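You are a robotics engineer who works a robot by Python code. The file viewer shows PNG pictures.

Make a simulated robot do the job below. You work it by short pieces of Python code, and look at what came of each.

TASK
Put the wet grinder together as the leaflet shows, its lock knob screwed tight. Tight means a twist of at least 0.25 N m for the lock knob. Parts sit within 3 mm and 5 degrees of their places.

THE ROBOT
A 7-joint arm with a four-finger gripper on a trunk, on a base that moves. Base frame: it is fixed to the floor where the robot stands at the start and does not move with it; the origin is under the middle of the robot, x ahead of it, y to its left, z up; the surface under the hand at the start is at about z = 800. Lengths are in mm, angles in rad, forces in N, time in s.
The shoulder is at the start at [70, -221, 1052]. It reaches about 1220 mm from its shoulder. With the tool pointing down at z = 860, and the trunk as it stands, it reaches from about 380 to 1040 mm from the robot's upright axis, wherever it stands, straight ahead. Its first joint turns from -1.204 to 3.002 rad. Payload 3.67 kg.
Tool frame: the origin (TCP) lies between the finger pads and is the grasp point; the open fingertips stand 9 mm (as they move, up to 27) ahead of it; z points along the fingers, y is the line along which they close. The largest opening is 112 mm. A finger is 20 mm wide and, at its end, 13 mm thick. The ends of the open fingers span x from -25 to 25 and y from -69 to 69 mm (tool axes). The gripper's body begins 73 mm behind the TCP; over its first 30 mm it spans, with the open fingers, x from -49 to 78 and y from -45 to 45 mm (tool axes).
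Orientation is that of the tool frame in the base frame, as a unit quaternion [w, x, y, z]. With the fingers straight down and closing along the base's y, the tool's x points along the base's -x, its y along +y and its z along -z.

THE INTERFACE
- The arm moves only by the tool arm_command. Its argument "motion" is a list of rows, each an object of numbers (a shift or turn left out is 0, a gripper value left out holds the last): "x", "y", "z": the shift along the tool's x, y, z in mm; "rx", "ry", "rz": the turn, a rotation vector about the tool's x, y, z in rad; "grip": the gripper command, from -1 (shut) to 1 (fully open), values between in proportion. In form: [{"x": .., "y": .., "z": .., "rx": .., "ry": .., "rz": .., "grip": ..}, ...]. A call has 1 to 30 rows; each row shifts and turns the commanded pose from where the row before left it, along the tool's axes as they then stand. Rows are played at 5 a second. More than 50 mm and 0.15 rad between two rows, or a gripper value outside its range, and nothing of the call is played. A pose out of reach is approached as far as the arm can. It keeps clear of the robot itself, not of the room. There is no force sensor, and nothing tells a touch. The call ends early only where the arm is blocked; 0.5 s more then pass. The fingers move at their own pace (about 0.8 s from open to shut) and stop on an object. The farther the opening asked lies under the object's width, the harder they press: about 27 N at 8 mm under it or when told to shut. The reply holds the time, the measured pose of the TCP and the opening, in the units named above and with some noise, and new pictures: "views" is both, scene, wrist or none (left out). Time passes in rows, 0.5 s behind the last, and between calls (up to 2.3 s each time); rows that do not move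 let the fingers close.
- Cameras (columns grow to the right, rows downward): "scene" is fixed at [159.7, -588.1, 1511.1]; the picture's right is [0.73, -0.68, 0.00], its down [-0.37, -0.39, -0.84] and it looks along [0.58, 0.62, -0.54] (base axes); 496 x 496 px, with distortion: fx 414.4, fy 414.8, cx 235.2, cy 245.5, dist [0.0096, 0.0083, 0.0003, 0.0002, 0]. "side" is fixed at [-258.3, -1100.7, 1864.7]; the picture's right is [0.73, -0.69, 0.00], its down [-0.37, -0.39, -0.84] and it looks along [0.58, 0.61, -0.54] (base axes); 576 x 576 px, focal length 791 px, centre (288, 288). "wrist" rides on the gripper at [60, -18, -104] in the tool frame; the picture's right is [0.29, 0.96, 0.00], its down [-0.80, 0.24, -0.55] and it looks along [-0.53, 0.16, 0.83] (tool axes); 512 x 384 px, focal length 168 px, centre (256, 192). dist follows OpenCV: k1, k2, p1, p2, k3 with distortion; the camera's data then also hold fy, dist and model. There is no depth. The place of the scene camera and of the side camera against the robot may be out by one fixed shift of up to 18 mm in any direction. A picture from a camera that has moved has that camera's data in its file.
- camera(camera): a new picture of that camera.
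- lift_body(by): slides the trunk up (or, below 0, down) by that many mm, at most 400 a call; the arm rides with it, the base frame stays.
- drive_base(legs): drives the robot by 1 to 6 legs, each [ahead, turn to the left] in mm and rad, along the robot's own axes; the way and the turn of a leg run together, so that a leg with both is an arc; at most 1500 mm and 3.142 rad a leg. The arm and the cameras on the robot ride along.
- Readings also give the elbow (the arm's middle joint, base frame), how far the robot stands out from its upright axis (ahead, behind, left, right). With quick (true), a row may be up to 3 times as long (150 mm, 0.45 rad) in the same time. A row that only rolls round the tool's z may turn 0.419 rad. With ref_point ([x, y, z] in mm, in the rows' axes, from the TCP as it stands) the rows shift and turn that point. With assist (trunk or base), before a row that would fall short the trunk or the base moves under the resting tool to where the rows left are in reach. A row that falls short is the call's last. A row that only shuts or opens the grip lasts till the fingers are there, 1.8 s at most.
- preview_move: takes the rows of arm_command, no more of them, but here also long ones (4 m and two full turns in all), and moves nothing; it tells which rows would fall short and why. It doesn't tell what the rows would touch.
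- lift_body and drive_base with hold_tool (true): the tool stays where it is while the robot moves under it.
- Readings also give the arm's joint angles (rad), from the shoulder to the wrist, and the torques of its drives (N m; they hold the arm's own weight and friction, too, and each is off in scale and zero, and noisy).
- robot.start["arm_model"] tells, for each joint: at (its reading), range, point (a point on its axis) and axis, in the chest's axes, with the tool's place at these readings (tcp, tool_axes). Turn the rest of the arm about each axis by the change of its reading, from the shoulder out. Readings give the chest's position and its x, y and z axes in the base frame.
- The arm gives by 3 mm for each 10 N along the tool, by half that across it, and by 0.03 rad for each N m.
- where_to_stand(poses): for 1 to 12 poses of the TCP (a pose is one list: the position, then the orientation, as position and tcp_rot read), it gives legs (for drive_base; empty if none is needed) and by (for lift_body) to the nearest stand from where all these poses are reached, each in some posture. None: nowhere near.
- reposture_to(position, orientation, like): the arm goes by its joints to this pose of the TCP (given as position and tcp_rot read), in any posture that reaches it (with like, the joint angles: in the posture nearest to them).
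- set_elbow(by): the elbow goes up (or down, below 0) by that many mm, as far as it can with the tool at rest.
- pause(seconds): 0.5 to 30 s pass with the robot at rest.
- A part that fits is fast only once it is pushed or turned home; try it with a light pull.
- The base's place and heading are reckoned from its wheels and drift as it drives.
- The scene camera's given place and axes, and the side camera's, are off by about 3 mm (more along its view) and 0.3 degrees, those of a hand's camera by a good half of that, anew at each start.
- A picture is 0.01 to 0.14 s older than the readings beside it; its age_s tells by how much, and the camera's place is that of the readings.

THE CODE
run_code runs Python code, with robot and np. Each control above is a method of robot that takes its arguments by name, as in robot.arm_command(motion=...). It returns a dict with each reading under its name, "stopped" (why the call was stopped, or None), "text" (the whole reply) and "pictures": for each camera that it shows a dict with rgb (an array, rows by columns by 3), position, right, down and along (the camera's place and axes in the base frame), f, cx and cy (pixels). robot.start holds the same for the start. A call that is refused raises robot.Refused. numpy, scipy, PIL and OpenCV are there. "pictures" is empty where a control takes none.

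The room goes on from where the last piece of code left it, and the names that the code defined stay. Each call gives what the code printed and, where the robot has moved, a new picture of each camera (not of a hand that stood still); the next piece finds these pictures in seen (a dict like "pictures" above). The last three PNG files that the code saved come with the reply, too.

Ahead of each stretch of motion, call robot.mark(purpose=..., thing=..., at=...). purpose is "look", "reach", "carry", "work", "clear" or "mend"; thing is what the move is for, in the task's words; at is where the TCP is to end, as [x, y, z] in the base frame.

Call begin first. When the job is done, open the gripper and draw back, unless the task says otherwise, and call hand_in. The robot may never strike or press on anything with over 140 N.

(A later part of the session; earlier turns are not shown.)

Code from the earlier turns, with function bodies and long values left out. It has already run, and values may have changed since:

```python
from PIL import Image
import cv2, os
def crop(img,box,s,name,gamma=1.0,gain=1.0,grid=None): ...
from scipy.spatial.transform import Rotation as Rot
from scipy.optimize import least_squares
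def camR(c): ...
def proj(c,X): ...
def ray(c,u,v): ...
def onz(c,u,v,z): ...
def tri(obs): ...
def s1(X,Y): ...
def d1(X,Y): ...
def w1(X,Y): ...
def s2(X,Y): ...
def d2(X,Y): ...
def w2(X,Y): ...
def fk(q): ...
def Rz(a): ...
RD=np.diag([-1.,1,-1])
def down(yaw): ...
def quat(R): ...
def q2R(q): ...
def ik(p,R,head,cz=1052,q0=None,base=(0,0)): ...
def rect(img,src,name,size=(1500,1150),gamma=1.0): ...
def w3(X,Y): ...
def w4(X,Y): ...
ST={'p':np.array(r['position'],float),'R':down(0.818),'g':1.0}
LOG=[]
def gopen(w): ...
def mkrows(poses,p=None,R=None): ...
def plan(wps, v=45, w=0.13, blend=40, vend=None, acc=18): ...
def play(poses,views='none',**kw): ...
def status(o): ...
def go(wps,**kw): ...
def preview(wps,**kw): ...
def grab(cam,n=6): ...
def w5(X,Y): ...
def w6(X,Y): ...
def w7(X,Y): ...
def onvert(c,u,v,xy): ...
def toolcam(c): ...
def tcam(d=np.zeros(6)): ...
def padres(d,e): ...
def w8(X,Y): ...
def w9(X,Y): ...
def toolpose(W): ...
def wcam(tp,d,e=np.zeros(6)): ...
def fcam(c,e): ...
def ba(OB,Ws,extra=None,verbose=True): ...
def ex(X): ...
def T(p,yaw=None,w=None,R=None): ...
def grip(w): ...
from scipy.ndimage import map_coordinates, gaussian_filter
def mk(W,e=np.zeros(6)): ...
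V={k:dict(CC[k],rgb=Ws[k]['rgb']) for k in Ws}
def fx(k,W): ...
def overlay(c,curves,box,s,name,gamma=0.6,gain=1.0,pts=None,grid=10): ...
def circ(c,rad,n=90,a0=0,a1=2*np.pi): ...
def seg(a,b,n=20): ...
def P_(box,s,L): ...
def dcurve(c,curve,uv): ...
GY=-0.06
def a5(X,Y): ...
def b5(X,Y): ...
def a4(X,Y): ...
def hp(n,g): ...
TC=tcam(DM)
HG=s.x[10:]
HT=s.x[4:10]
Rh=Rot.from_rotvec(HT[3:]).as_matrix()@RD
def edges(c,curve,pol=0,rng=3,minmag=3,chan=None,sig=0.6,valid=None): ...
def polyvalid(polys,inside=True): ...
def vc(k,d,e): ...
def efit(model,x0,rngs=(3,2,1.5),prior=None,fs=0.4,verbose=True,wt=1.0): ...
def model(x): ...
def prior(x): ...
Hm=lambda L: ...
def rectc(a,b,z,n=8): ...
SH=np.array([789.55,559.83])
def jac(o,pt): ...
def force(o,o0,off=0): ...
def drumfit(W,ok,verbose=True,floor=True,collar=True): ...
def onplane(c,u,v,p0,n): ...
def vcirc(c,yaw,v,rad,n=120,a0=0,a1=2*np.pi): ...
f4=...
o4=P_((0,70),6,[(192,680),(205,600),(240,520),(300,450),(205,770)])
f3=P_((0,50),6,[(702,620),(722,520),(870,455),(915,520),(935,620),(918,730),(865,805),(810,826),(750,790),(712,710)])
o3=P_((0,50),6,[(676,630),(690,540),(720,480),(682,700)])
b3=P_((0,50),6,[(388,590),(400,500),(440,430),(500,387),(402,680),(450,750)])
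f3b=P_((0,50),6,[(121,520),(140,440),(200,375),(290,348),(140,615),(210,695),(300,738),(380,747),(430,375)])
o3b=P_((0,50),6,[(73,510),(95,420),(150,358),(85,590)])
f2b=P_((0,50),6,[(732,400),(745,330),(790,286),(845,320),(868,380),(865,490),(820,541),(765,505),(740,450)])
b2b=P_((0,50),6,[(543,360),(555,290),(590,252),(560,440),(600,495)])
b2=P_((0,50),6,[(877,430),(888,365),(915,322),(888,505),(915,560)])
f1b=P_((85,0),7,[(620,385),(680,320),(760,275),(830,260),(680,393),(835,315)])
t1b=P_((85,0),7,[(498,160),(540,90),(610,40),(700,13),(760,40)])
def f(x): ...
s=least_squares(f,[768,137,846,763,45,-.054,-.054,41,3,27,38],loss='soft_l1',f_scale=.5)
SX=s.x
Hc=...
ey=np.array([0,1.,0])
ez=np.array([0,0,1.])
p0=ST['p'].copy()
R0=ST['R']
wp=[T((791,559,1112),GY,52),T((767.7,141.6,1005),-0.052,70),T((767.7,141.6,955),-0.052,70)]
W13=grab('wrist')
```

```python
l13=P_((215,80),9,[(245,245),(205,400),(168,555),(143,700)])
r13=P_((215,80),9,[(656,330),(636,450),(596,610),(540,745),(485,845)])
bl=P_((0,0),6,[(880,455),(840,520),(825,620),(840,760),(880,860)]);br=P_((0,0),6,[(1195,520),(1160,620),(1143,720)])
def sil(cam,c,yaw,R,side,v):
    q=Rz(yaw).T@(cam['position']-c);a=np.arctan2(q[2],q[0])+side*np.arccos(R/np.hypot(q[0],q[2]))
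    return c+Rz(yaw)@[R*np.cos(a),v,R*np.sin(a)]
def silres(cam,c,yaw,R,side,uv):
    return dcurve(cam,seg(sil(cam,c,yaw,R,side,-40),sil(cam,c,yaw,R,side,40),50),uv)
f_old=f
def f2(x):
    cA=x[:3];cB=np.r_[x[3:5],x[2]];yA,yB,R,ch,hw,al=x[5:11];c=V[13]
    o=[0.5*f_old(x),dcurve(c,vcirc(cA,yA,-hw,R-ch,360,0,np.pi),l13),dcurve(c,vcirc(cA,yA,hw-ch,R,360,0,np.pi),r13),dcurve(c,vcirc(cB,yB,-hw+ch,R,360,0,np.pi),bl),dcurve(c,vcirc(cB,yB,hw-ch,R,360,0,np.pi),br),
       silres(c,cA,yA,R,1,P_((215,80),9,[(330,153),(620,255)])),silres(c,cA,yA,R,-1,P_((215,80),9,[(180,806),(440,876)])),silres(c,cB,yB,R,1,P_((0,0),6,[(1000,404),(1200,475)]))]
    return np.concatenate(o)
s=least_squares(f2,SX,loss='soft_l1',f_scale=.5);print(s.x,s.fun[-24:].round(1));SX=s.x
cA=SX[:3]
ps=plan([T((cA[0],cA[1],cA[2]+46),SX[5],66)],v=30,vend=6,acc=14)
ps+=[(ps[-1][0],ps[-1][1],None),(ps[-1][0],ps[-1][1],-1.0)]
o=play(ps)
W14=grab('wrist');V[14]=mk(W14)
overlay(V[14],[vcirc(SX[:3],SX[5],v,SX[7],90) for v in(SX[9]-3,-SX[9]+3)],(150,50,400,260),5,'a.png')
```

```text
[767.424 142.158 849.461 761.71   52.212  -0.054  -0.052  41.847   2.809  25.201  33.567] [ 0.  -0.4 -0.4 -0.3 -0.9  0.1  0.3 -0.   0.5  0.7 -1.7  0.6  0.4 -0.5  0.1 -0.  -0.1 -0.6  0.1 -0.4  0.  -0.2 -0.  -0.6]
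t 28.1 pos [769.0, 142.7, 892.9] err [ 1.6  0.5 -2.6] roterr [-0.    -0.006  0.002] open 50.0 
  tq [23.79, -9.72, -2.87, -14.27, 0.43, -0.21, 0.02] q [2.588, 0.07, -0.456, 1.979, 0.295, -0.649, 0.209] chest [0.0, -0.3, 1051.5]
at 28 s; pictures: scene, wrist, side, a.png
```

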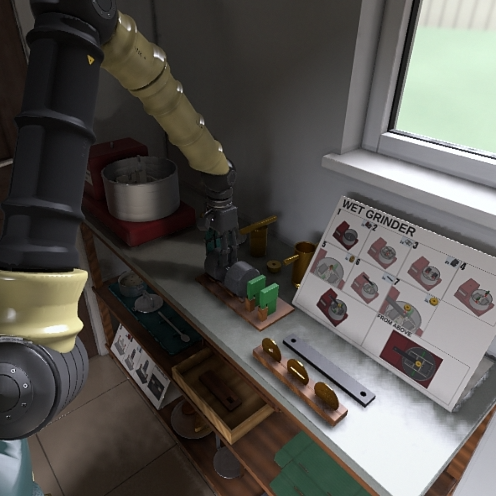

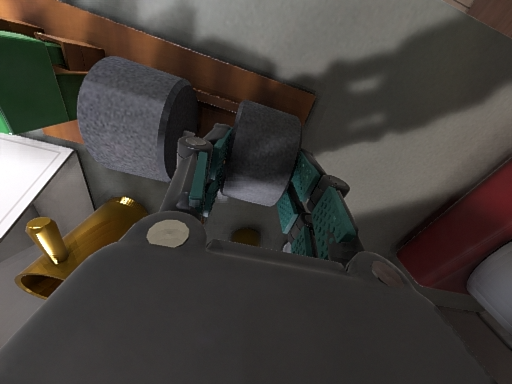

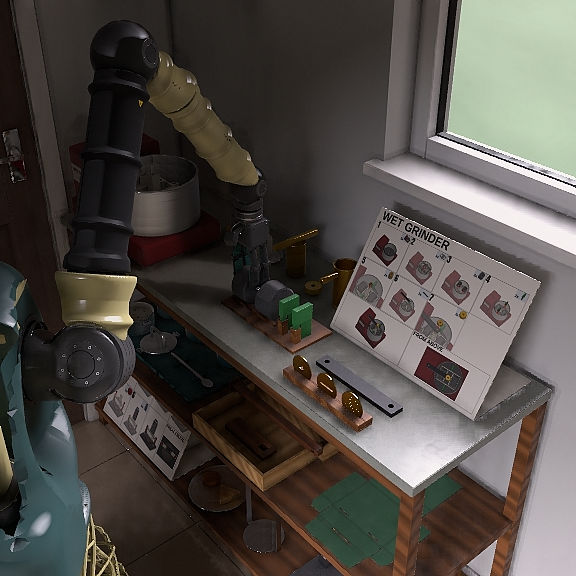

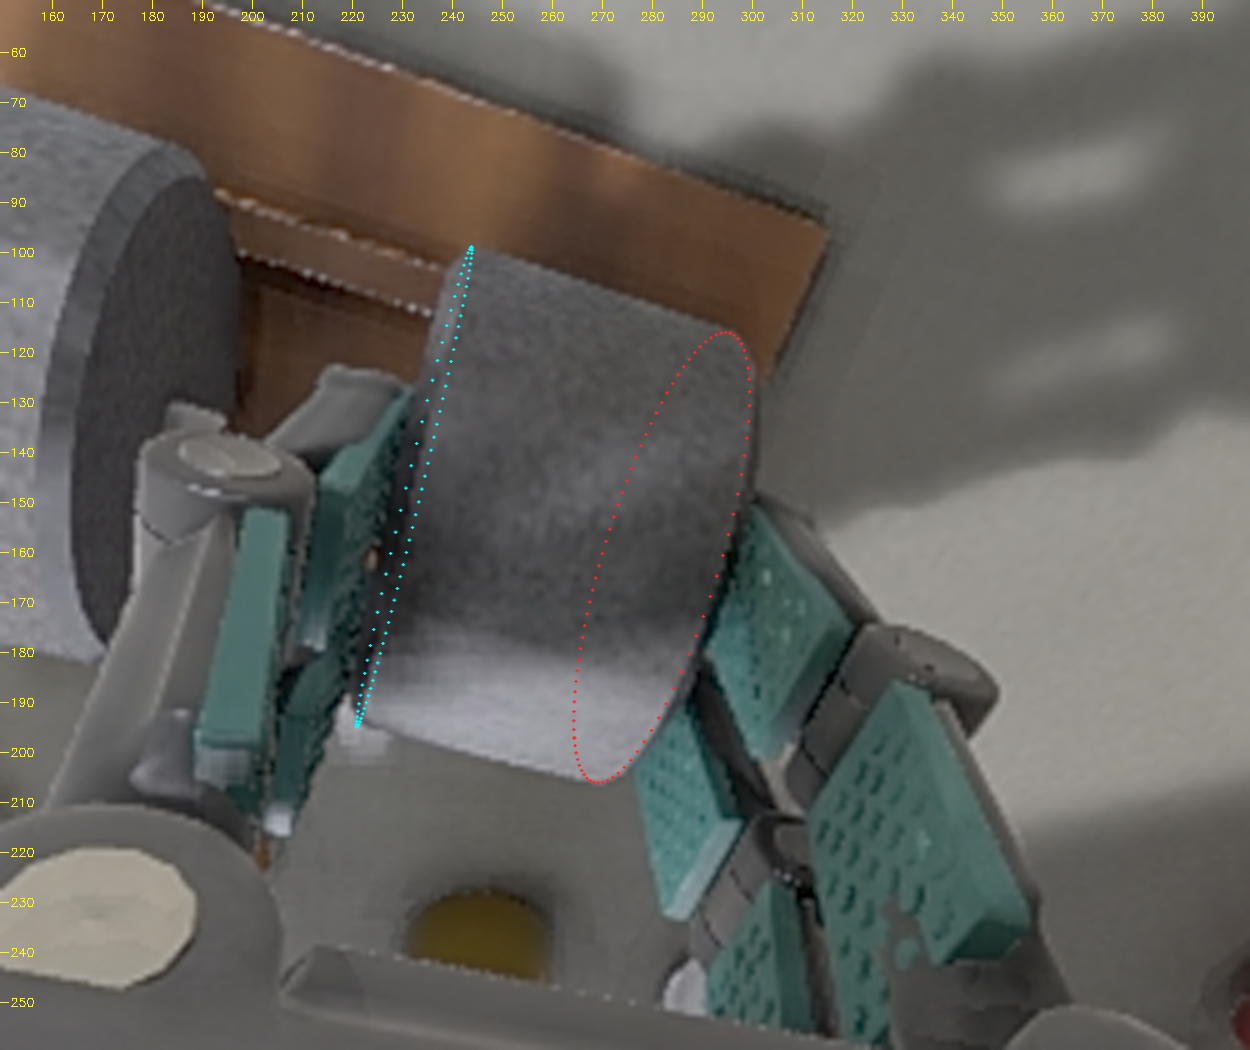

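```python
BP=np.array([-0.3,-0.3,-1.5])
def HW(u,v,z,yaw=None): return np.r_[SH+(Rz(GY if yaw is None else yaw)@[u,v,0])[:2],z]
wp=[T((767.6,142.2,1020),-0.054),T((783,430,1165),GY),T(HW(1.3,59,1165),GY),T(HW(1.3,59,1060),GY)]
preview(wp,blend=35,v=40)
robot.mark(purpose='carry',thing='first grinding stone',at=list(HW(1.3,59,987)))
o=go(wp,blend=35,v=40,vend=8,acc=14)
W15=grab('wrist');V[15]=mk(W15)
def HM(L,yaw=None,c=None,z=947.1): return np.array(L)@Rz(GY if yaw is None else yaw).T+np.r_[SH if c is None else c,z]
overlay(V[15],[HM(rectc(HG[0],HG[1],0,40)),HM(rectc(HG[4],HG[5],HG[6])),HM(rectc(HG[2],HG[3],0,8)),circ([*SH,998.35],114.95,150)],(60,0,400,260),3.8,'a.png',gamma=0.55)
```

```text
20 every row is in reach
t 33.5 pos [793.9, 617.9, 1062.0] err [-0.8 -1.   0.5] roterr [ 0.002 -0.002 -0.004] open 50.0 
  tq [41.58, 4.47, -7.7, -23.09, -0.03, -0.13, 0.02] q [2.169, -0.204, -0.347, 0.777, 0.401, -1.442, 0.792] chest [-0.0, -0.4, 1051.2]
at 33 s; pictures: scene, wrist, side, a.png
```

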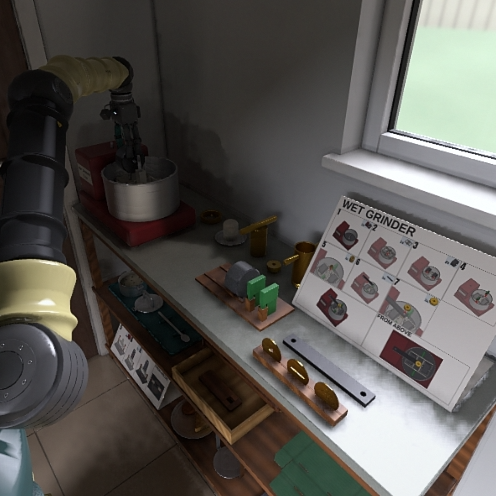

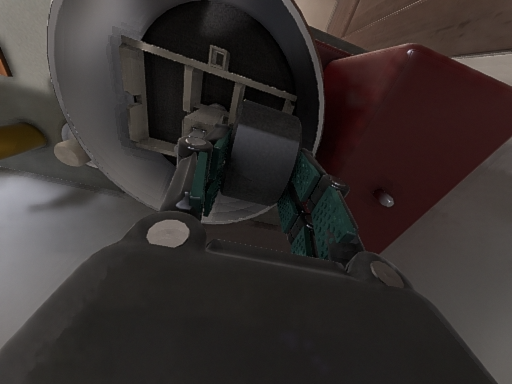

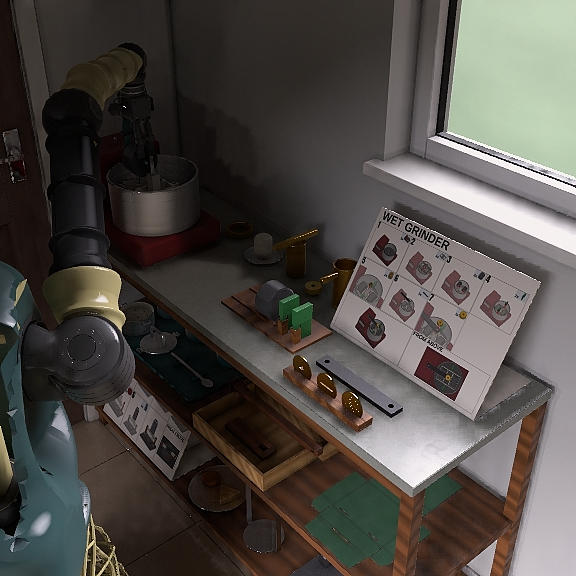

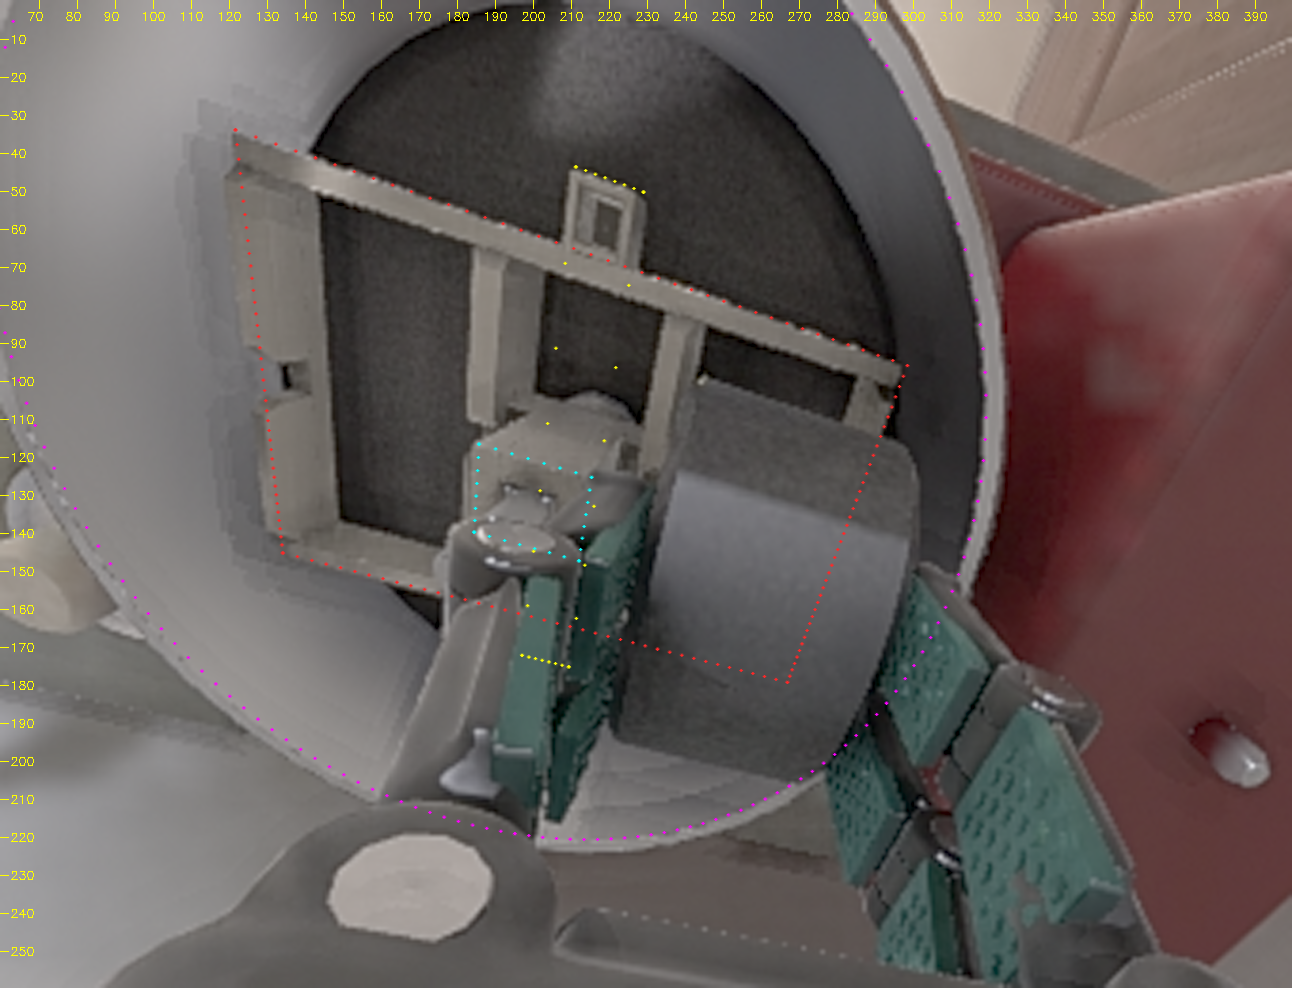

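```python
def holderfit(W,segs,x0=None,verbose=True,rngs=(2.5,1.5),v=None):
    v=mk(W) if v is None else v
    def model(x): return [(v,HM(seg(a,b,n),x[3],x[:2],x[2]),dict(minmag=8)) for a,b,n in segs]
    x0=np.r_[SH,947.1,GY] if x0 is None else x0
    x,E=efit(model,x0,prior=lambda x:0.5*(x-x0)/[3,3,1.5,.03],rngs=rngs,verbose=verbose)
    return x,E,model
a,b,c_,d_=HG[:4]
segs=[([-a,-55,0],[-a,-14,0],12),([-a,14,0],[-a,88,0],20),([-50.4,-60,0],[-50.4,-36,0],8),([-50.4,36,0],[-50.4,80,0],12),([-c_,-7,0],[-c_,7,0],5),([-71,-d_,0],[-59,-d_,0],5),([-71,d_,0],[-59,d_,0],5),([a,-85,0],[a,-45,0],10),([-55,b,0],[-51,b,0],3)]
x,E,m=holderfit(W15,segs)
overlay(V[15],[q[1] for q in m(x)],(100,20,320,180),5.5,'a.png',pts=np.vstack(E)[:,1:3])
p,R=toolpose(W15);sc=p+R@[1.3,0,43.5]
print(p,'stone in holder',Rz(-x[3])@(sc-x[:3]),Rot.from_matrix(Rz(-x[3])@R@RD.T).as_rotvec())
print('pin',onz(V[15],*P_((60,0),3.8,[(1251,769)])[0],1038),tri([(V[15],*P_((60,0),3.8,[(1251,769)])[0]),(V[5],*a5(1158,754)),(V[6],*P_((135,0),5,[(1272,886)])[0])]))
```

```text
fit [789.885 558.338 947.816  -0.059] n [12, 20, 8, 12, 5, 5, 5, 8, 3] med res 0.24
[ 793.346  618.039 1062.391] stone in holder [-1.317 59.902 71.073] [ 0.002 -0.001 -0.003]
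pin [ 800.866  750.03  1038.   ] (array([ 799.862,  748.196, 1039.344]), [array([-0.06, -0.3 ]), array([-0.18, -0.05]), array([0.27, 0.28])])
at 33 s; pictures: a.png
```

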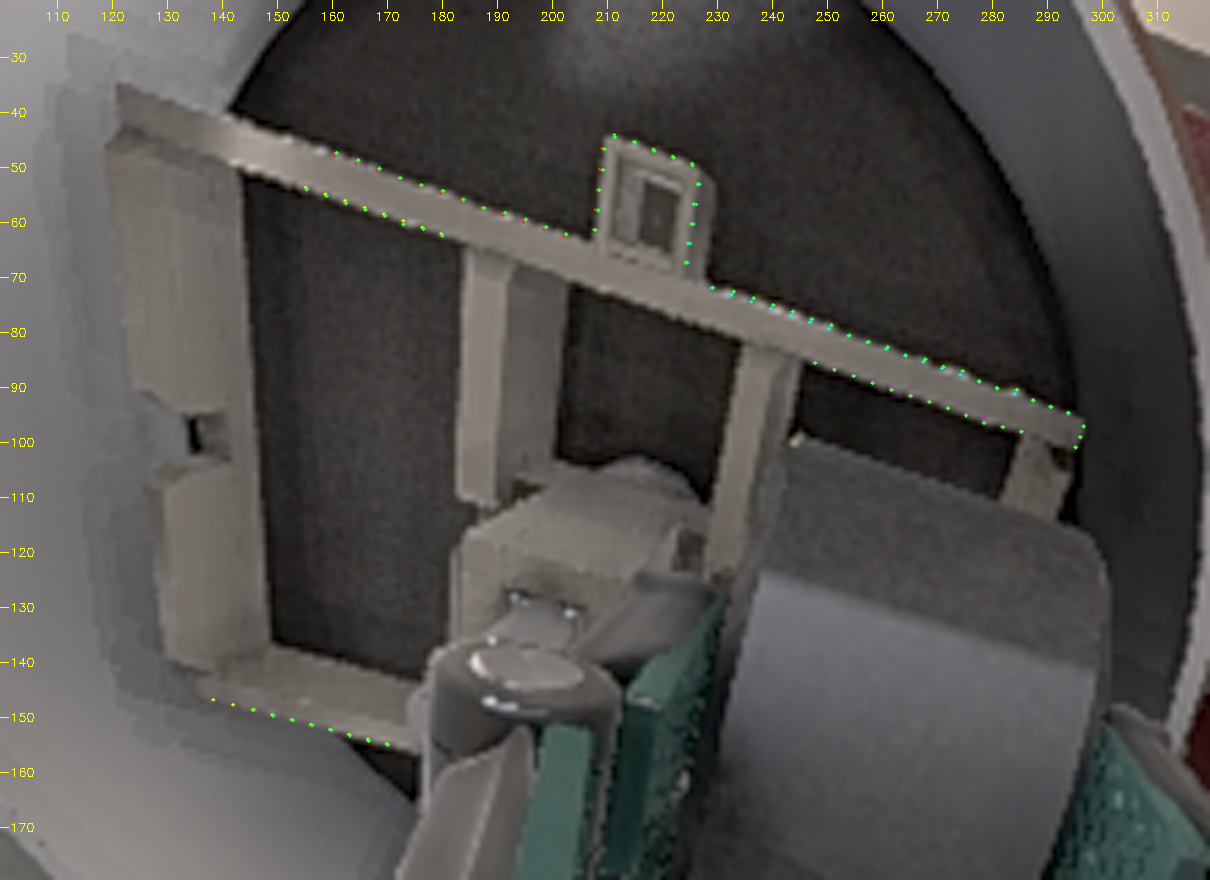

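```python
O_free=LOG[-1]
p0=ST['p']+[1.25,-0.85,0];R0=Rot.from_rotvec([0,0,0.003]).as_matrix()@ST['R']
ps=[(p0+[0,0,-dz],R0,None) for dz in (8,20,32,44,54,62,68,73,76,78)]
o=play(ps);force(o,O_free,43)
W16=grab('wrist');V[16]=mk(W16)
overlay(V[16],[HM(rectc(HG[0],HG[1],0,40),x[3],x[:2],x[2])],(40,0,400,260),3.5,'a.png',gamma=0.55)
print(toolpose(W16)[0])
```

```text
t 35.6 pos [795.6, 617.2, 985.4] err [-0.3 -0.9  1.9] roterr [ 0.002 -0.004 -0.005] open 50.0 
  tq [38.71, 4.49, -7.86, -18.93, -0.3, -0.2, 0.01] q [2.133, -0.215, -0.33, 0.867, 0.405, -1.316, 0.773] chest [-0.2, -0.4, 1051.3]
force on tool [-0.5  1.   4.8] dtau [-2.87  0.02 -0.16  4.16 -0.27 -0.07 -0.01] res [ 1.6  -0.58 -0.27  1.73  0.01  0.02 -0.01]
[796.226 617.678 985.895]
at 36 s; pictures: scene, wrist, side, a.png
```

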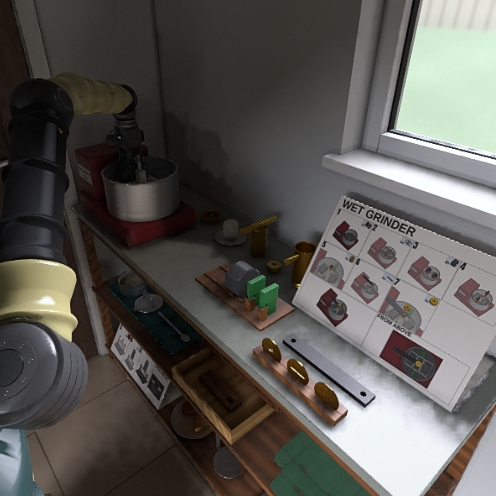

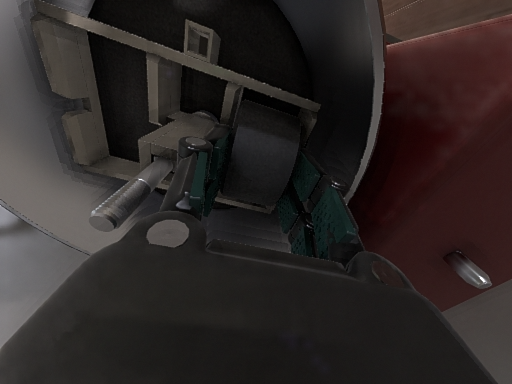

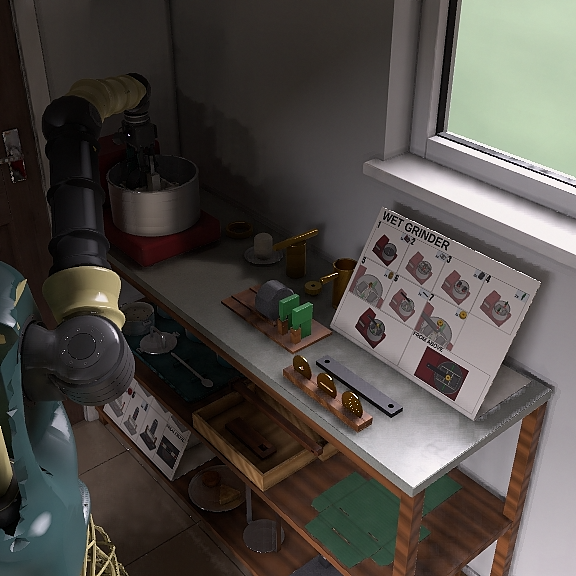

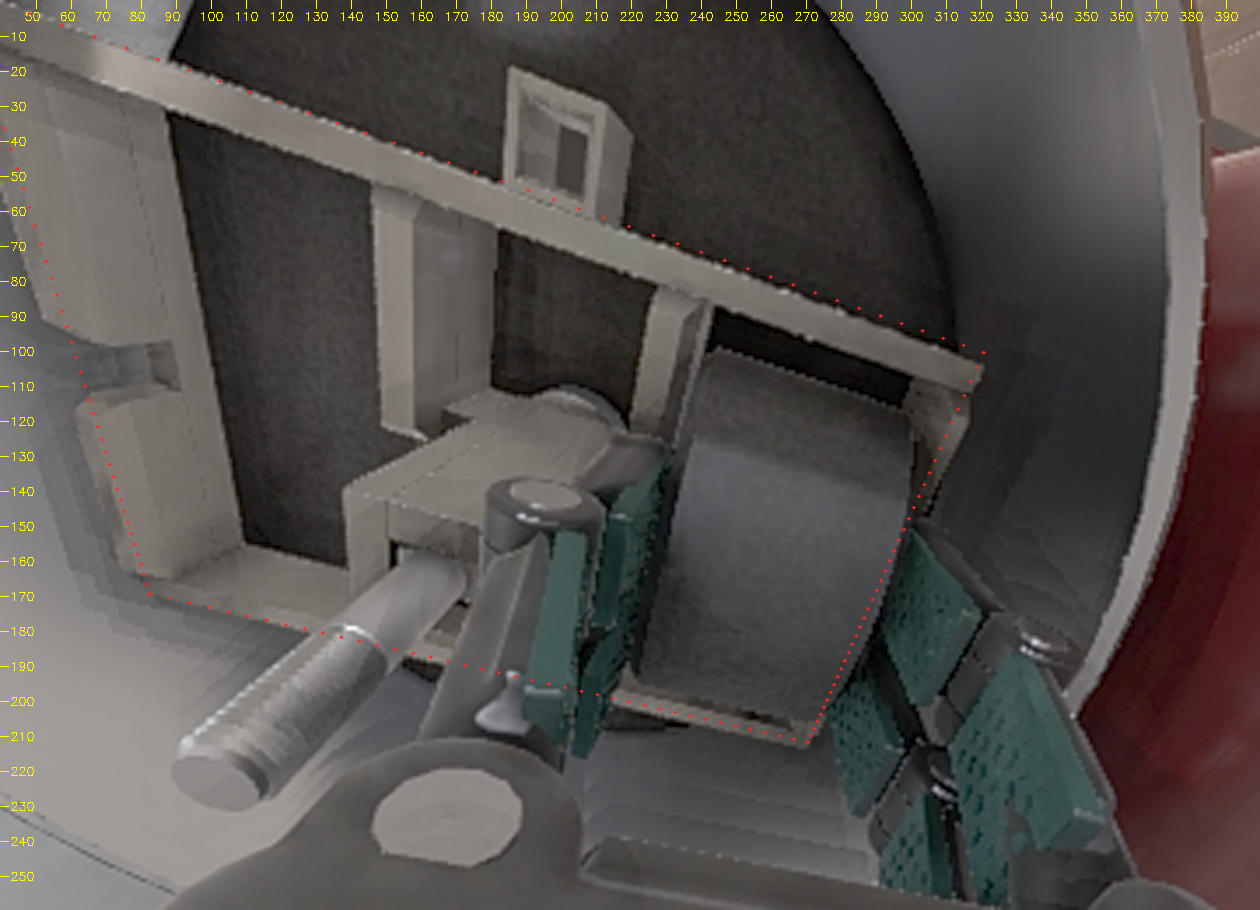

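```python
segs=[([-a,-50,0],[-a,-14,0],12),([-a,18,0],[-a,88,0],20),([-50.4,-60,0],[-50.4,-36,0],8),([-50.4,40,0],[-50.4,80,0],12),([-c_,-7,0],[-c_,7,0],5),([-71,-d_,0],[-59,-d_,0],5),([-71,d_,0],[-59,d_,0],5),([a,38,0],[a,55,0],6),([-55,b,0],[-51,b,0],3)]
x16,E,m=holderfit(W16,segs,x0=np.r_[790.5,558.5,947.5,-0.075],rngs=(3,2,1.5))
def stonefit(W,x0=(1.3,43.5),verbose=True):
    c=dict(TC,rgb=W['rgb'])
    def model(x):
        q=np.array([TC['position'][0]-x[0],TC['position'][2]-x[1]]);out=[]
        for sd in(1,-1):
            an=np.arctan2(q[1],q[0])+sd*np.arccos(41.9/np.hypot(*q));pp=np.array([x[0]+41.9*np.cos(an),0,x[1]+41.9*np.sin(an)])
            out.append((c,seg(pp+[0,-19,0],pp+[0,17,0],14),dict(minmag=5)))
        return out
    return efit(model,x0,prior=lambda x:0.3*(x-x0)/[3,2],verbose=verbose)[0]
for W in(W14,W15,W16): sx=stonefit(W)
p,R=toolpose(W16);sc=p+R@[sx[0],0,sx[1]]
print(p,'stone',sc,'in holder',Rz(-x16[3])@(sc-x16[:3]),Rot.from_matrix(Rz(-x16[3])@R@RD.T).as_rotvec())
overlay(V[16],[q[1] for q in m(x16)],(130,0,340,225),5.5,'a.png',pts=np.vstack(E)[:,1:3],gamma=0.5)
print('pin',tri([(V[15],*P_((60,0),3.8,[(1251,769)])[0]),(V[5],*a5(1158,754)),(V[6],*P_((135,0),5,[(1272,886)])[0]),(V[16],483.5,282)]))
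print('tip',tri([(V[16],*P_((40,0),3.5,[(217,783)])[0]),(V[5],*b5(308,385)),(V[2],*w5(842,747))]))
crop(W16['rgb'],(430,235,512,305),10,'b.png',0.55,grid=10)
```

```text
fit [790.686 558.634 948.86   -0.074] n [12, 20, 8, 12, 5, 0, 5, 6, 3] med res 0.2
fit [ 1.916 43.419] n [14, 13] med res 0.05
fit [ 1.907 43.605] n [12, 14] med res 0.06
fit [ 2.398 38.639] n [14, 14] med res 0.09
[796.226 617.678 985.895] stone [793.961 617.9   947.248] in holder [-1.128 59.346 -1.611] [ 0.002 -0.003  0.013]
pin (array([ 799.782,  748.025, 1039.536]), [array([-0.03, -0.27]), array([-0.18, -0.07]), array([0.29, 0.27]), array([-0.13, -0.  ])])
tip (array([ 790.03 ,  559.406, 1044.667]), [array([ 0.79, -2.79]), array([-0.13,  0.15]), array([0.4 , 0.62])])
at 36 s; pictures: a.png, b.png
```

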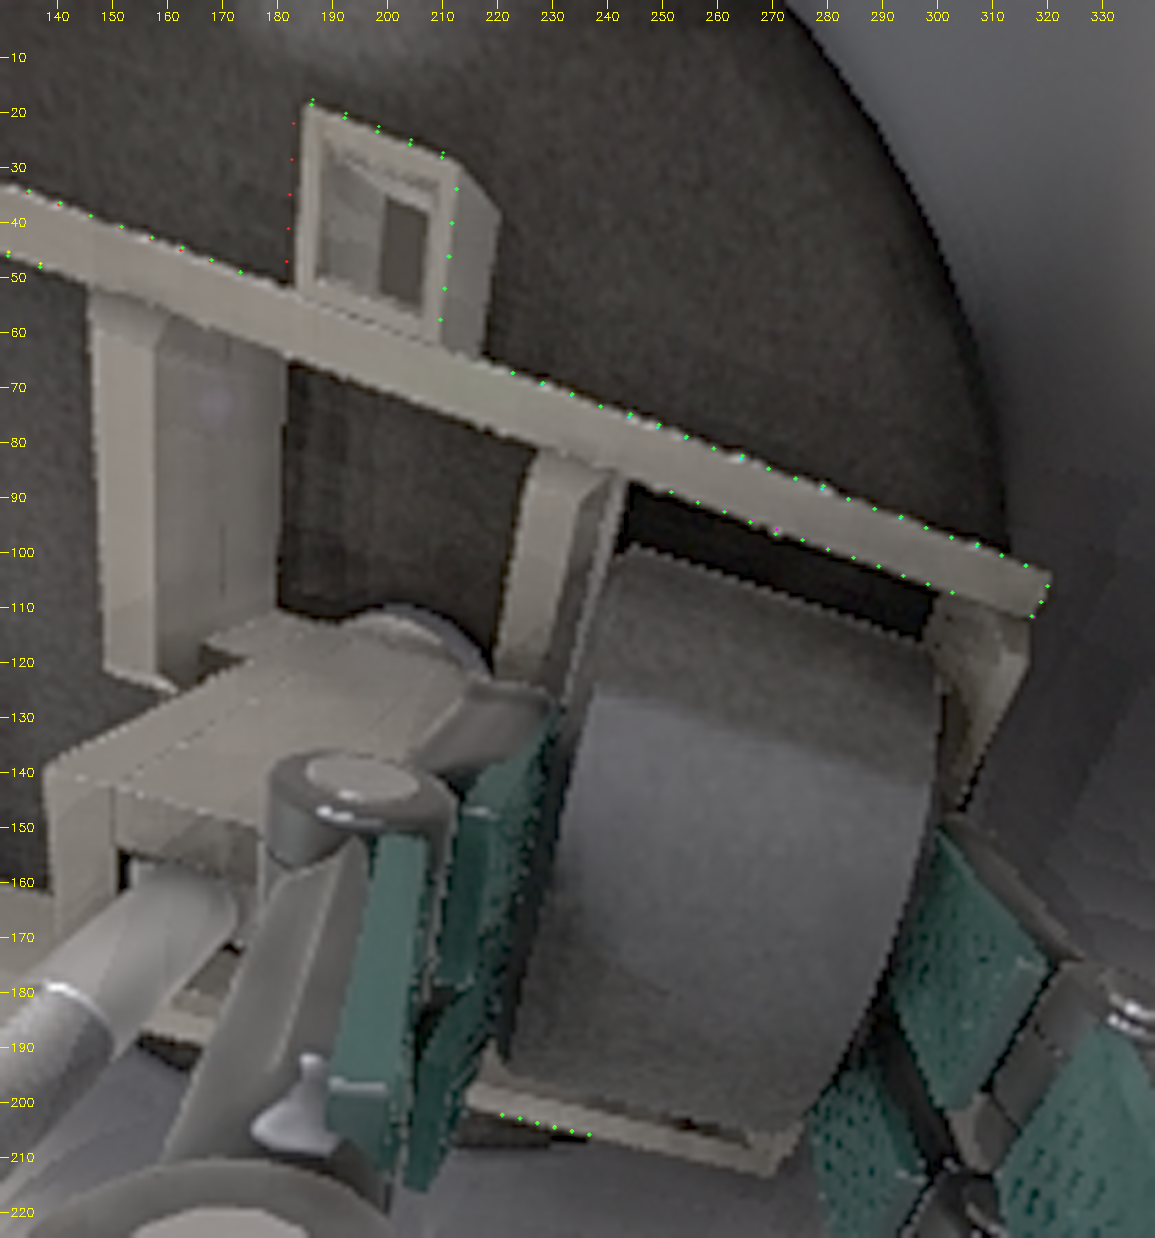

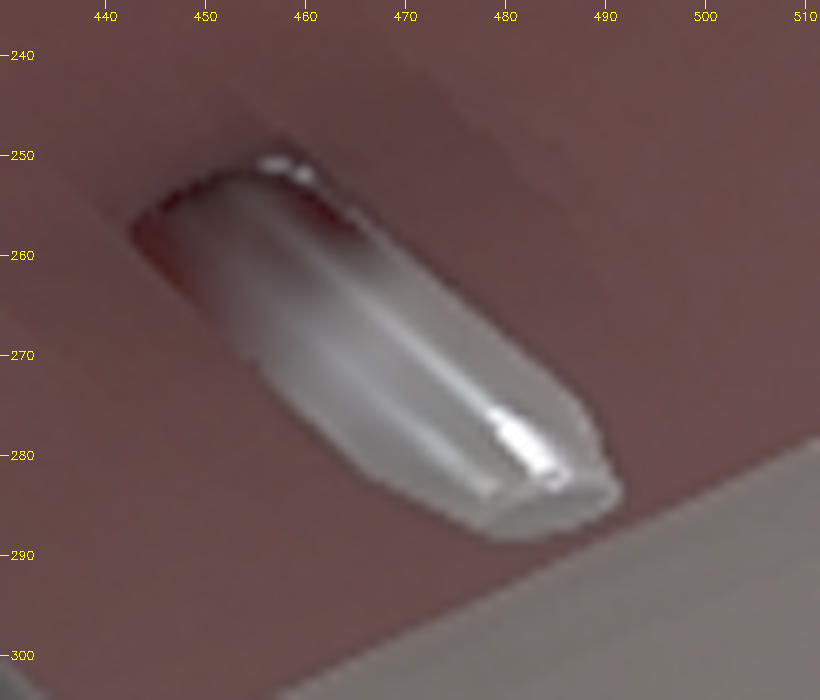

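```python
def shift(A,B,box):
    a=A['rgb'][box[1]:box[3],box[0]:box[2]].mean(2).astype(np.float32);b=B['rgb'][box[1]:box[3],box[0]:box[2]].mean(2).astype(np.float32)
    a-=gaussian_filter(a,2);b-=gaussian_filter(b,2);m=5
    r=cv2.matchTemplate(b,a[m:-m,m:-m],cv2.TM_CCOEFF_NORMED);j,i=np.unravel_index(r.argmax(),r.shape)
    pk=lambda l,c,r_:0.5*(l-r_)/(l-2*c+r_)
    dx=pk(*r[j,i-1:i+2]) if 0<i<2*m else 0;dy=pk(*r[j-1:j+2,i]) if 0<j<2*m else 0
    return np.array([i-m+dx,j-m+dy,r.max()])
print(shift(W14,W15,(238,125,290,190)),shift(W14,W16,(238,125,290,190)))
p0=ST['p'].copy();R0=ST['R']
o=play([(p0+[-0.8,0,-1.5],R0,None),(p0+[-1.4,0,-3],R0,None),(p0+[-1.4,0,-3],R0,None)]);force(o,O_free,43)
W17=grab('wrist');V[17]=mk(W17);print(toolpose(W17)[0],shift(W14,W17,(238,125,290,190)))
x17,E,m=holderfit(W17,segs,x0=np.r_[790.5,558.5,947.5,-0.068],rngs=(3,2,1.5))
a_=np.hstack([crop(W['rgb'],(205,80,330,220),4,None,0.55) for W in (W15,W16,W17)]);Image.fromarray(a_).save('a.png')
```

```text
[-0.006  0.047  0.535] [-0.037  0.068  0.672]
t 36.3 pos [795.0, 617.3, 986.6] err [ 0.5 -0.8  6.1] roterr [ 0.002 -0.008 -0.005] open 50.0 
  tq [34.64, 3.07, -5.17, -15.26, 0.61, -0.28, 0.07] q [2.135, -0.218, -0.332, 0.874, 0.403, -1.311, 0.773] chest [-0.2, -0.7, 1051.3]
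force on tool [ 1.9 -1.4 10.8] dtau [-6.94 -1.4   2.53  7.83  0.64 -0.15  0.05] res [ 3.11  0.66 -0.43  3.4   0.05  0.03  0.05]
[794.668 617.422 985.89 ] [-0.024  0.065  0.685]
fit [790.263 558.841 948.838  -0.065] n [12, 20, 8, 12, 5, 0, 5, 6, 3] med res 0.28
at 36 s; pictures: scene, wrist, side, a.png
```

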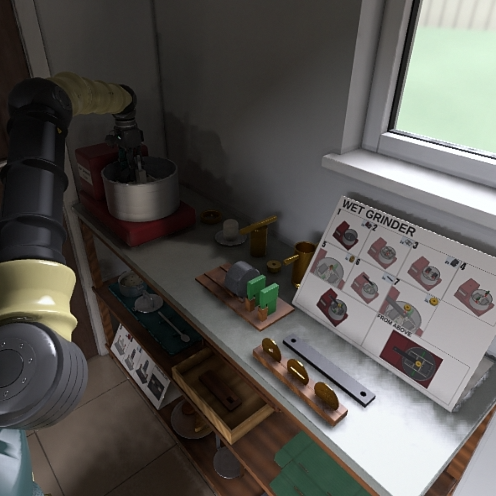

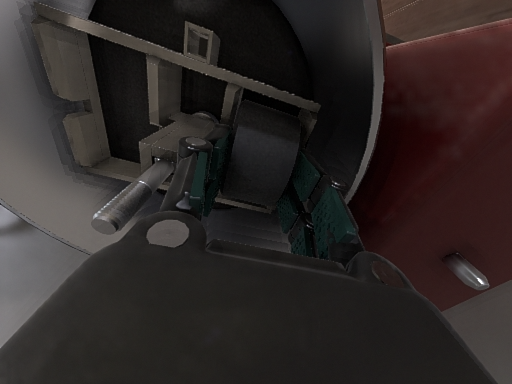

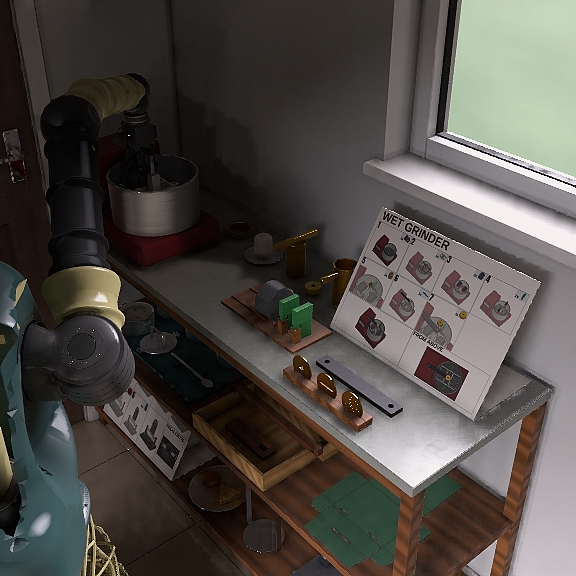

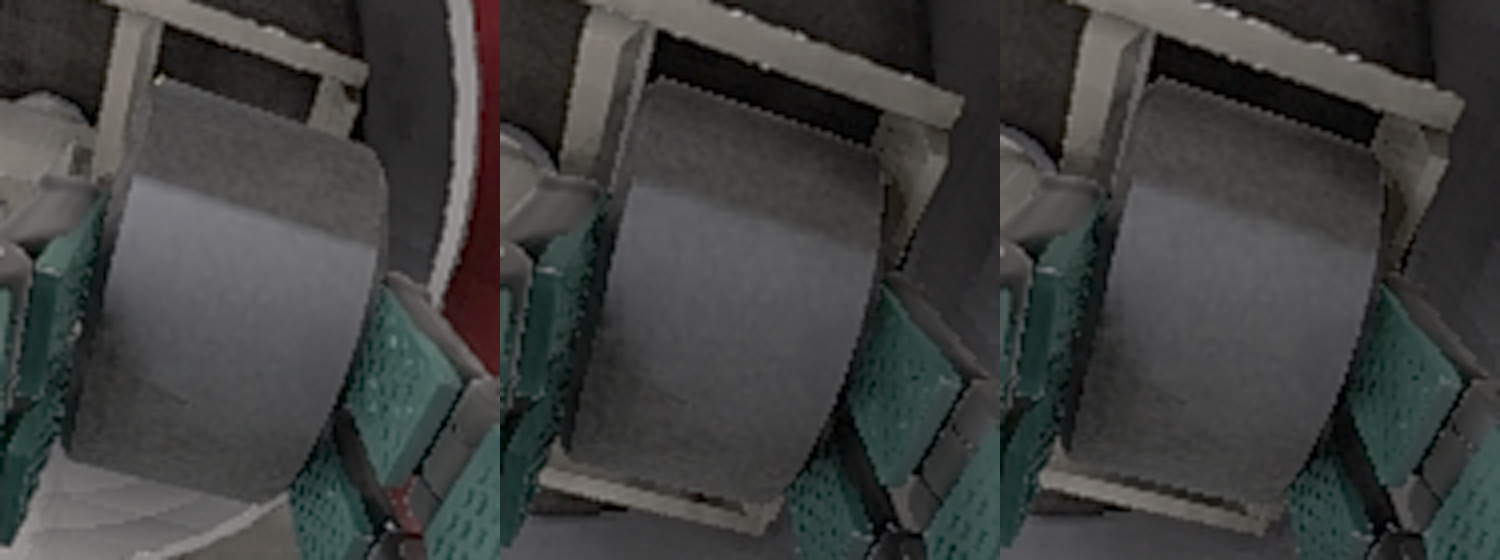

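```python
BP=np.array([-0.2,-0.5,-0.5])
p0=ST['p']+[0.3,0.3,4.5];R0=ST['R']
robot.mark(purpose='clear',thing='first grinding stone',at=[794,618,1110])
o=play([(p0,R0,None),(p0,R0,gopen(54.5))])
W18=grab('wrist',4)
cB=np.r_[SX[3:5],SX[2]]
robot.mark(purpose='reach',thing='second grinding stone',at=[cB[0],cB[1],cB[2]+44])
wp=[(p0+[0,0,40],R0,None),T((794,618,1112),GY,58),T((788,480,1105),GY,62),T((cB[0],cB[1],1005),-0.053,66),T((cB[0],cB[1],950),-0.053,66)]
ps=[(p0+[0,0,dz],R0,None) for dz in(5,18)]
sv=dict(ST);ST['p']=ps[-1][0];ps+=plan(wp,blend=35,acc=22,vend=12);ST.update(sv)
print(len(ps),robot.preview_move(motion=mkrows(ps))['text'])
o=play(ps)
W19=grab('wrist');V[19]=mk(W19)
overlay(V[19],[vcirc(cB,SX[6],v,SX[7],90) for v in(22.2,-22.2)],(0,20,400,260),3.2,'a.png')
```

```text
t 37.2 pos [793.1, 617.6, 986.2] err [-1.7 -0.8  1.2] roterr [-0.002  0.004 -0.003] open 54.7 
  tq [37.14, 4.01, -5.81, -18.57, 0.4, -0.19, 0.06] q [2.133, -0.215, -0.326, 0.869, 0.403, -1.323, 0.773] chest [-0.2, -0.6, 1051.2]
21 every row is in reach
t 42.6 pos [762.9, 52.3, 947.7] err [ 1.  -0.4 -2.8] roterr [ 0.004 -0.     0.001] open 65.5 
  tq [19.57, -12.94, -3.19, -14.03, 0.08, -0.03, -0.04] q [2.73, 0.108, -0.583, 2.042, 0.22, -0.709, 0.124] chest [0.3, -0.1, 1053.5]
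at 43 s; pictures: scene, wrist, side, a.png
```

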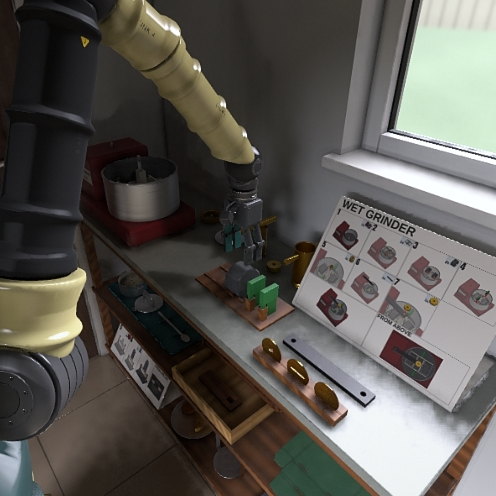

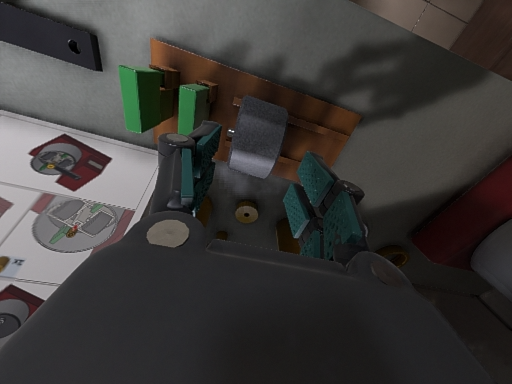

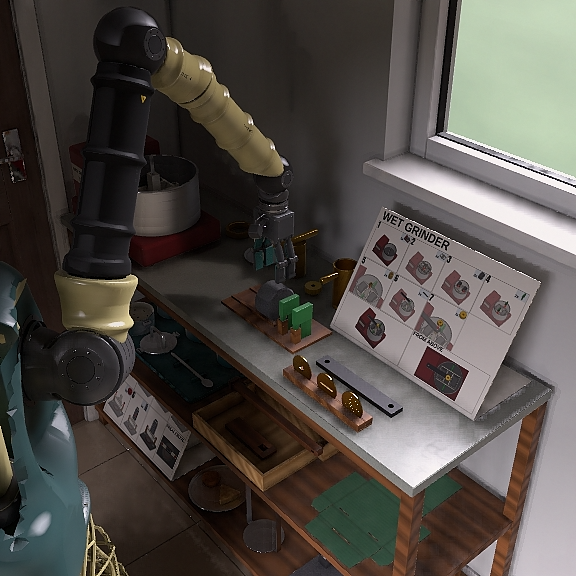

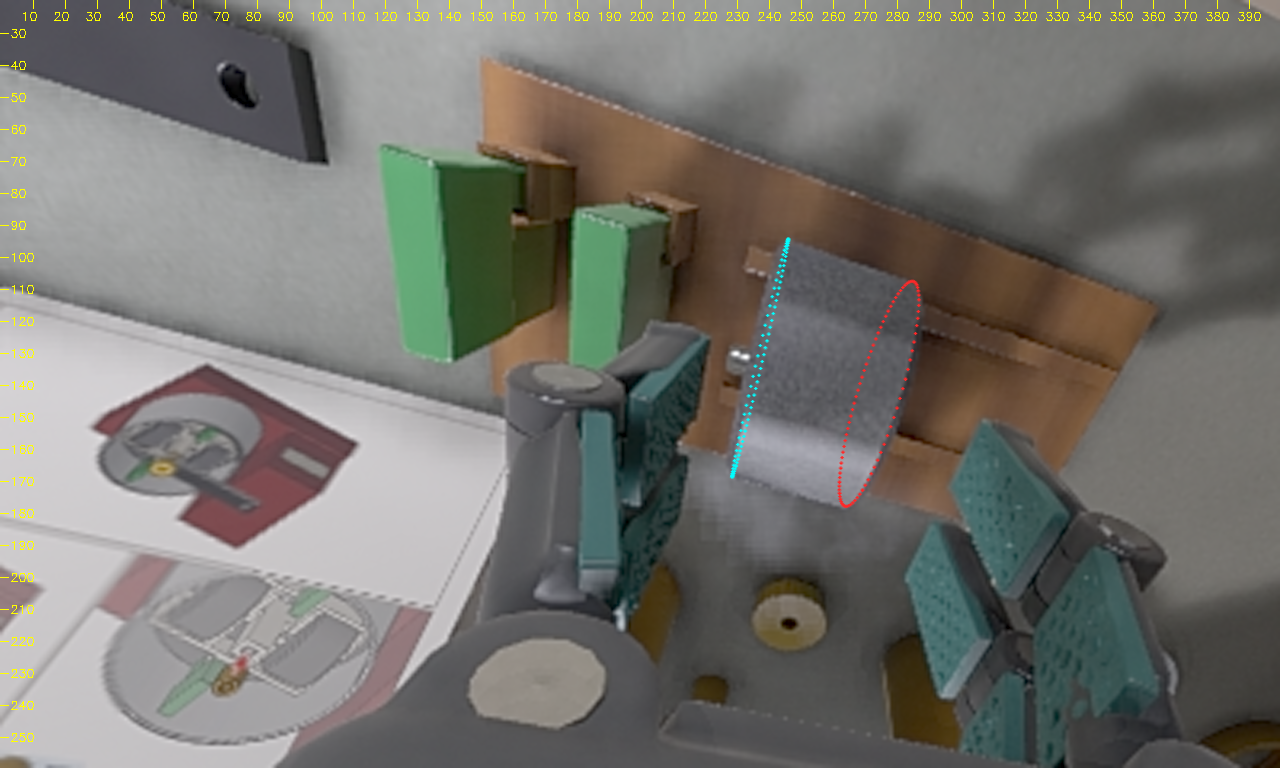

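```python
crop(W19['rgb'],(110,30,240,150),9,'a.png',0.7,grid=10)
crop(W19['rgb'],(0,120,150,320),6,'b.png',1.0,1.2,grid=10)
crop(W14['rgb'],(0,0,130,150),8,'c.png',0.7,grid=10)
```

```text
at 43 s; pictures: a.png, b.png, c.png
```

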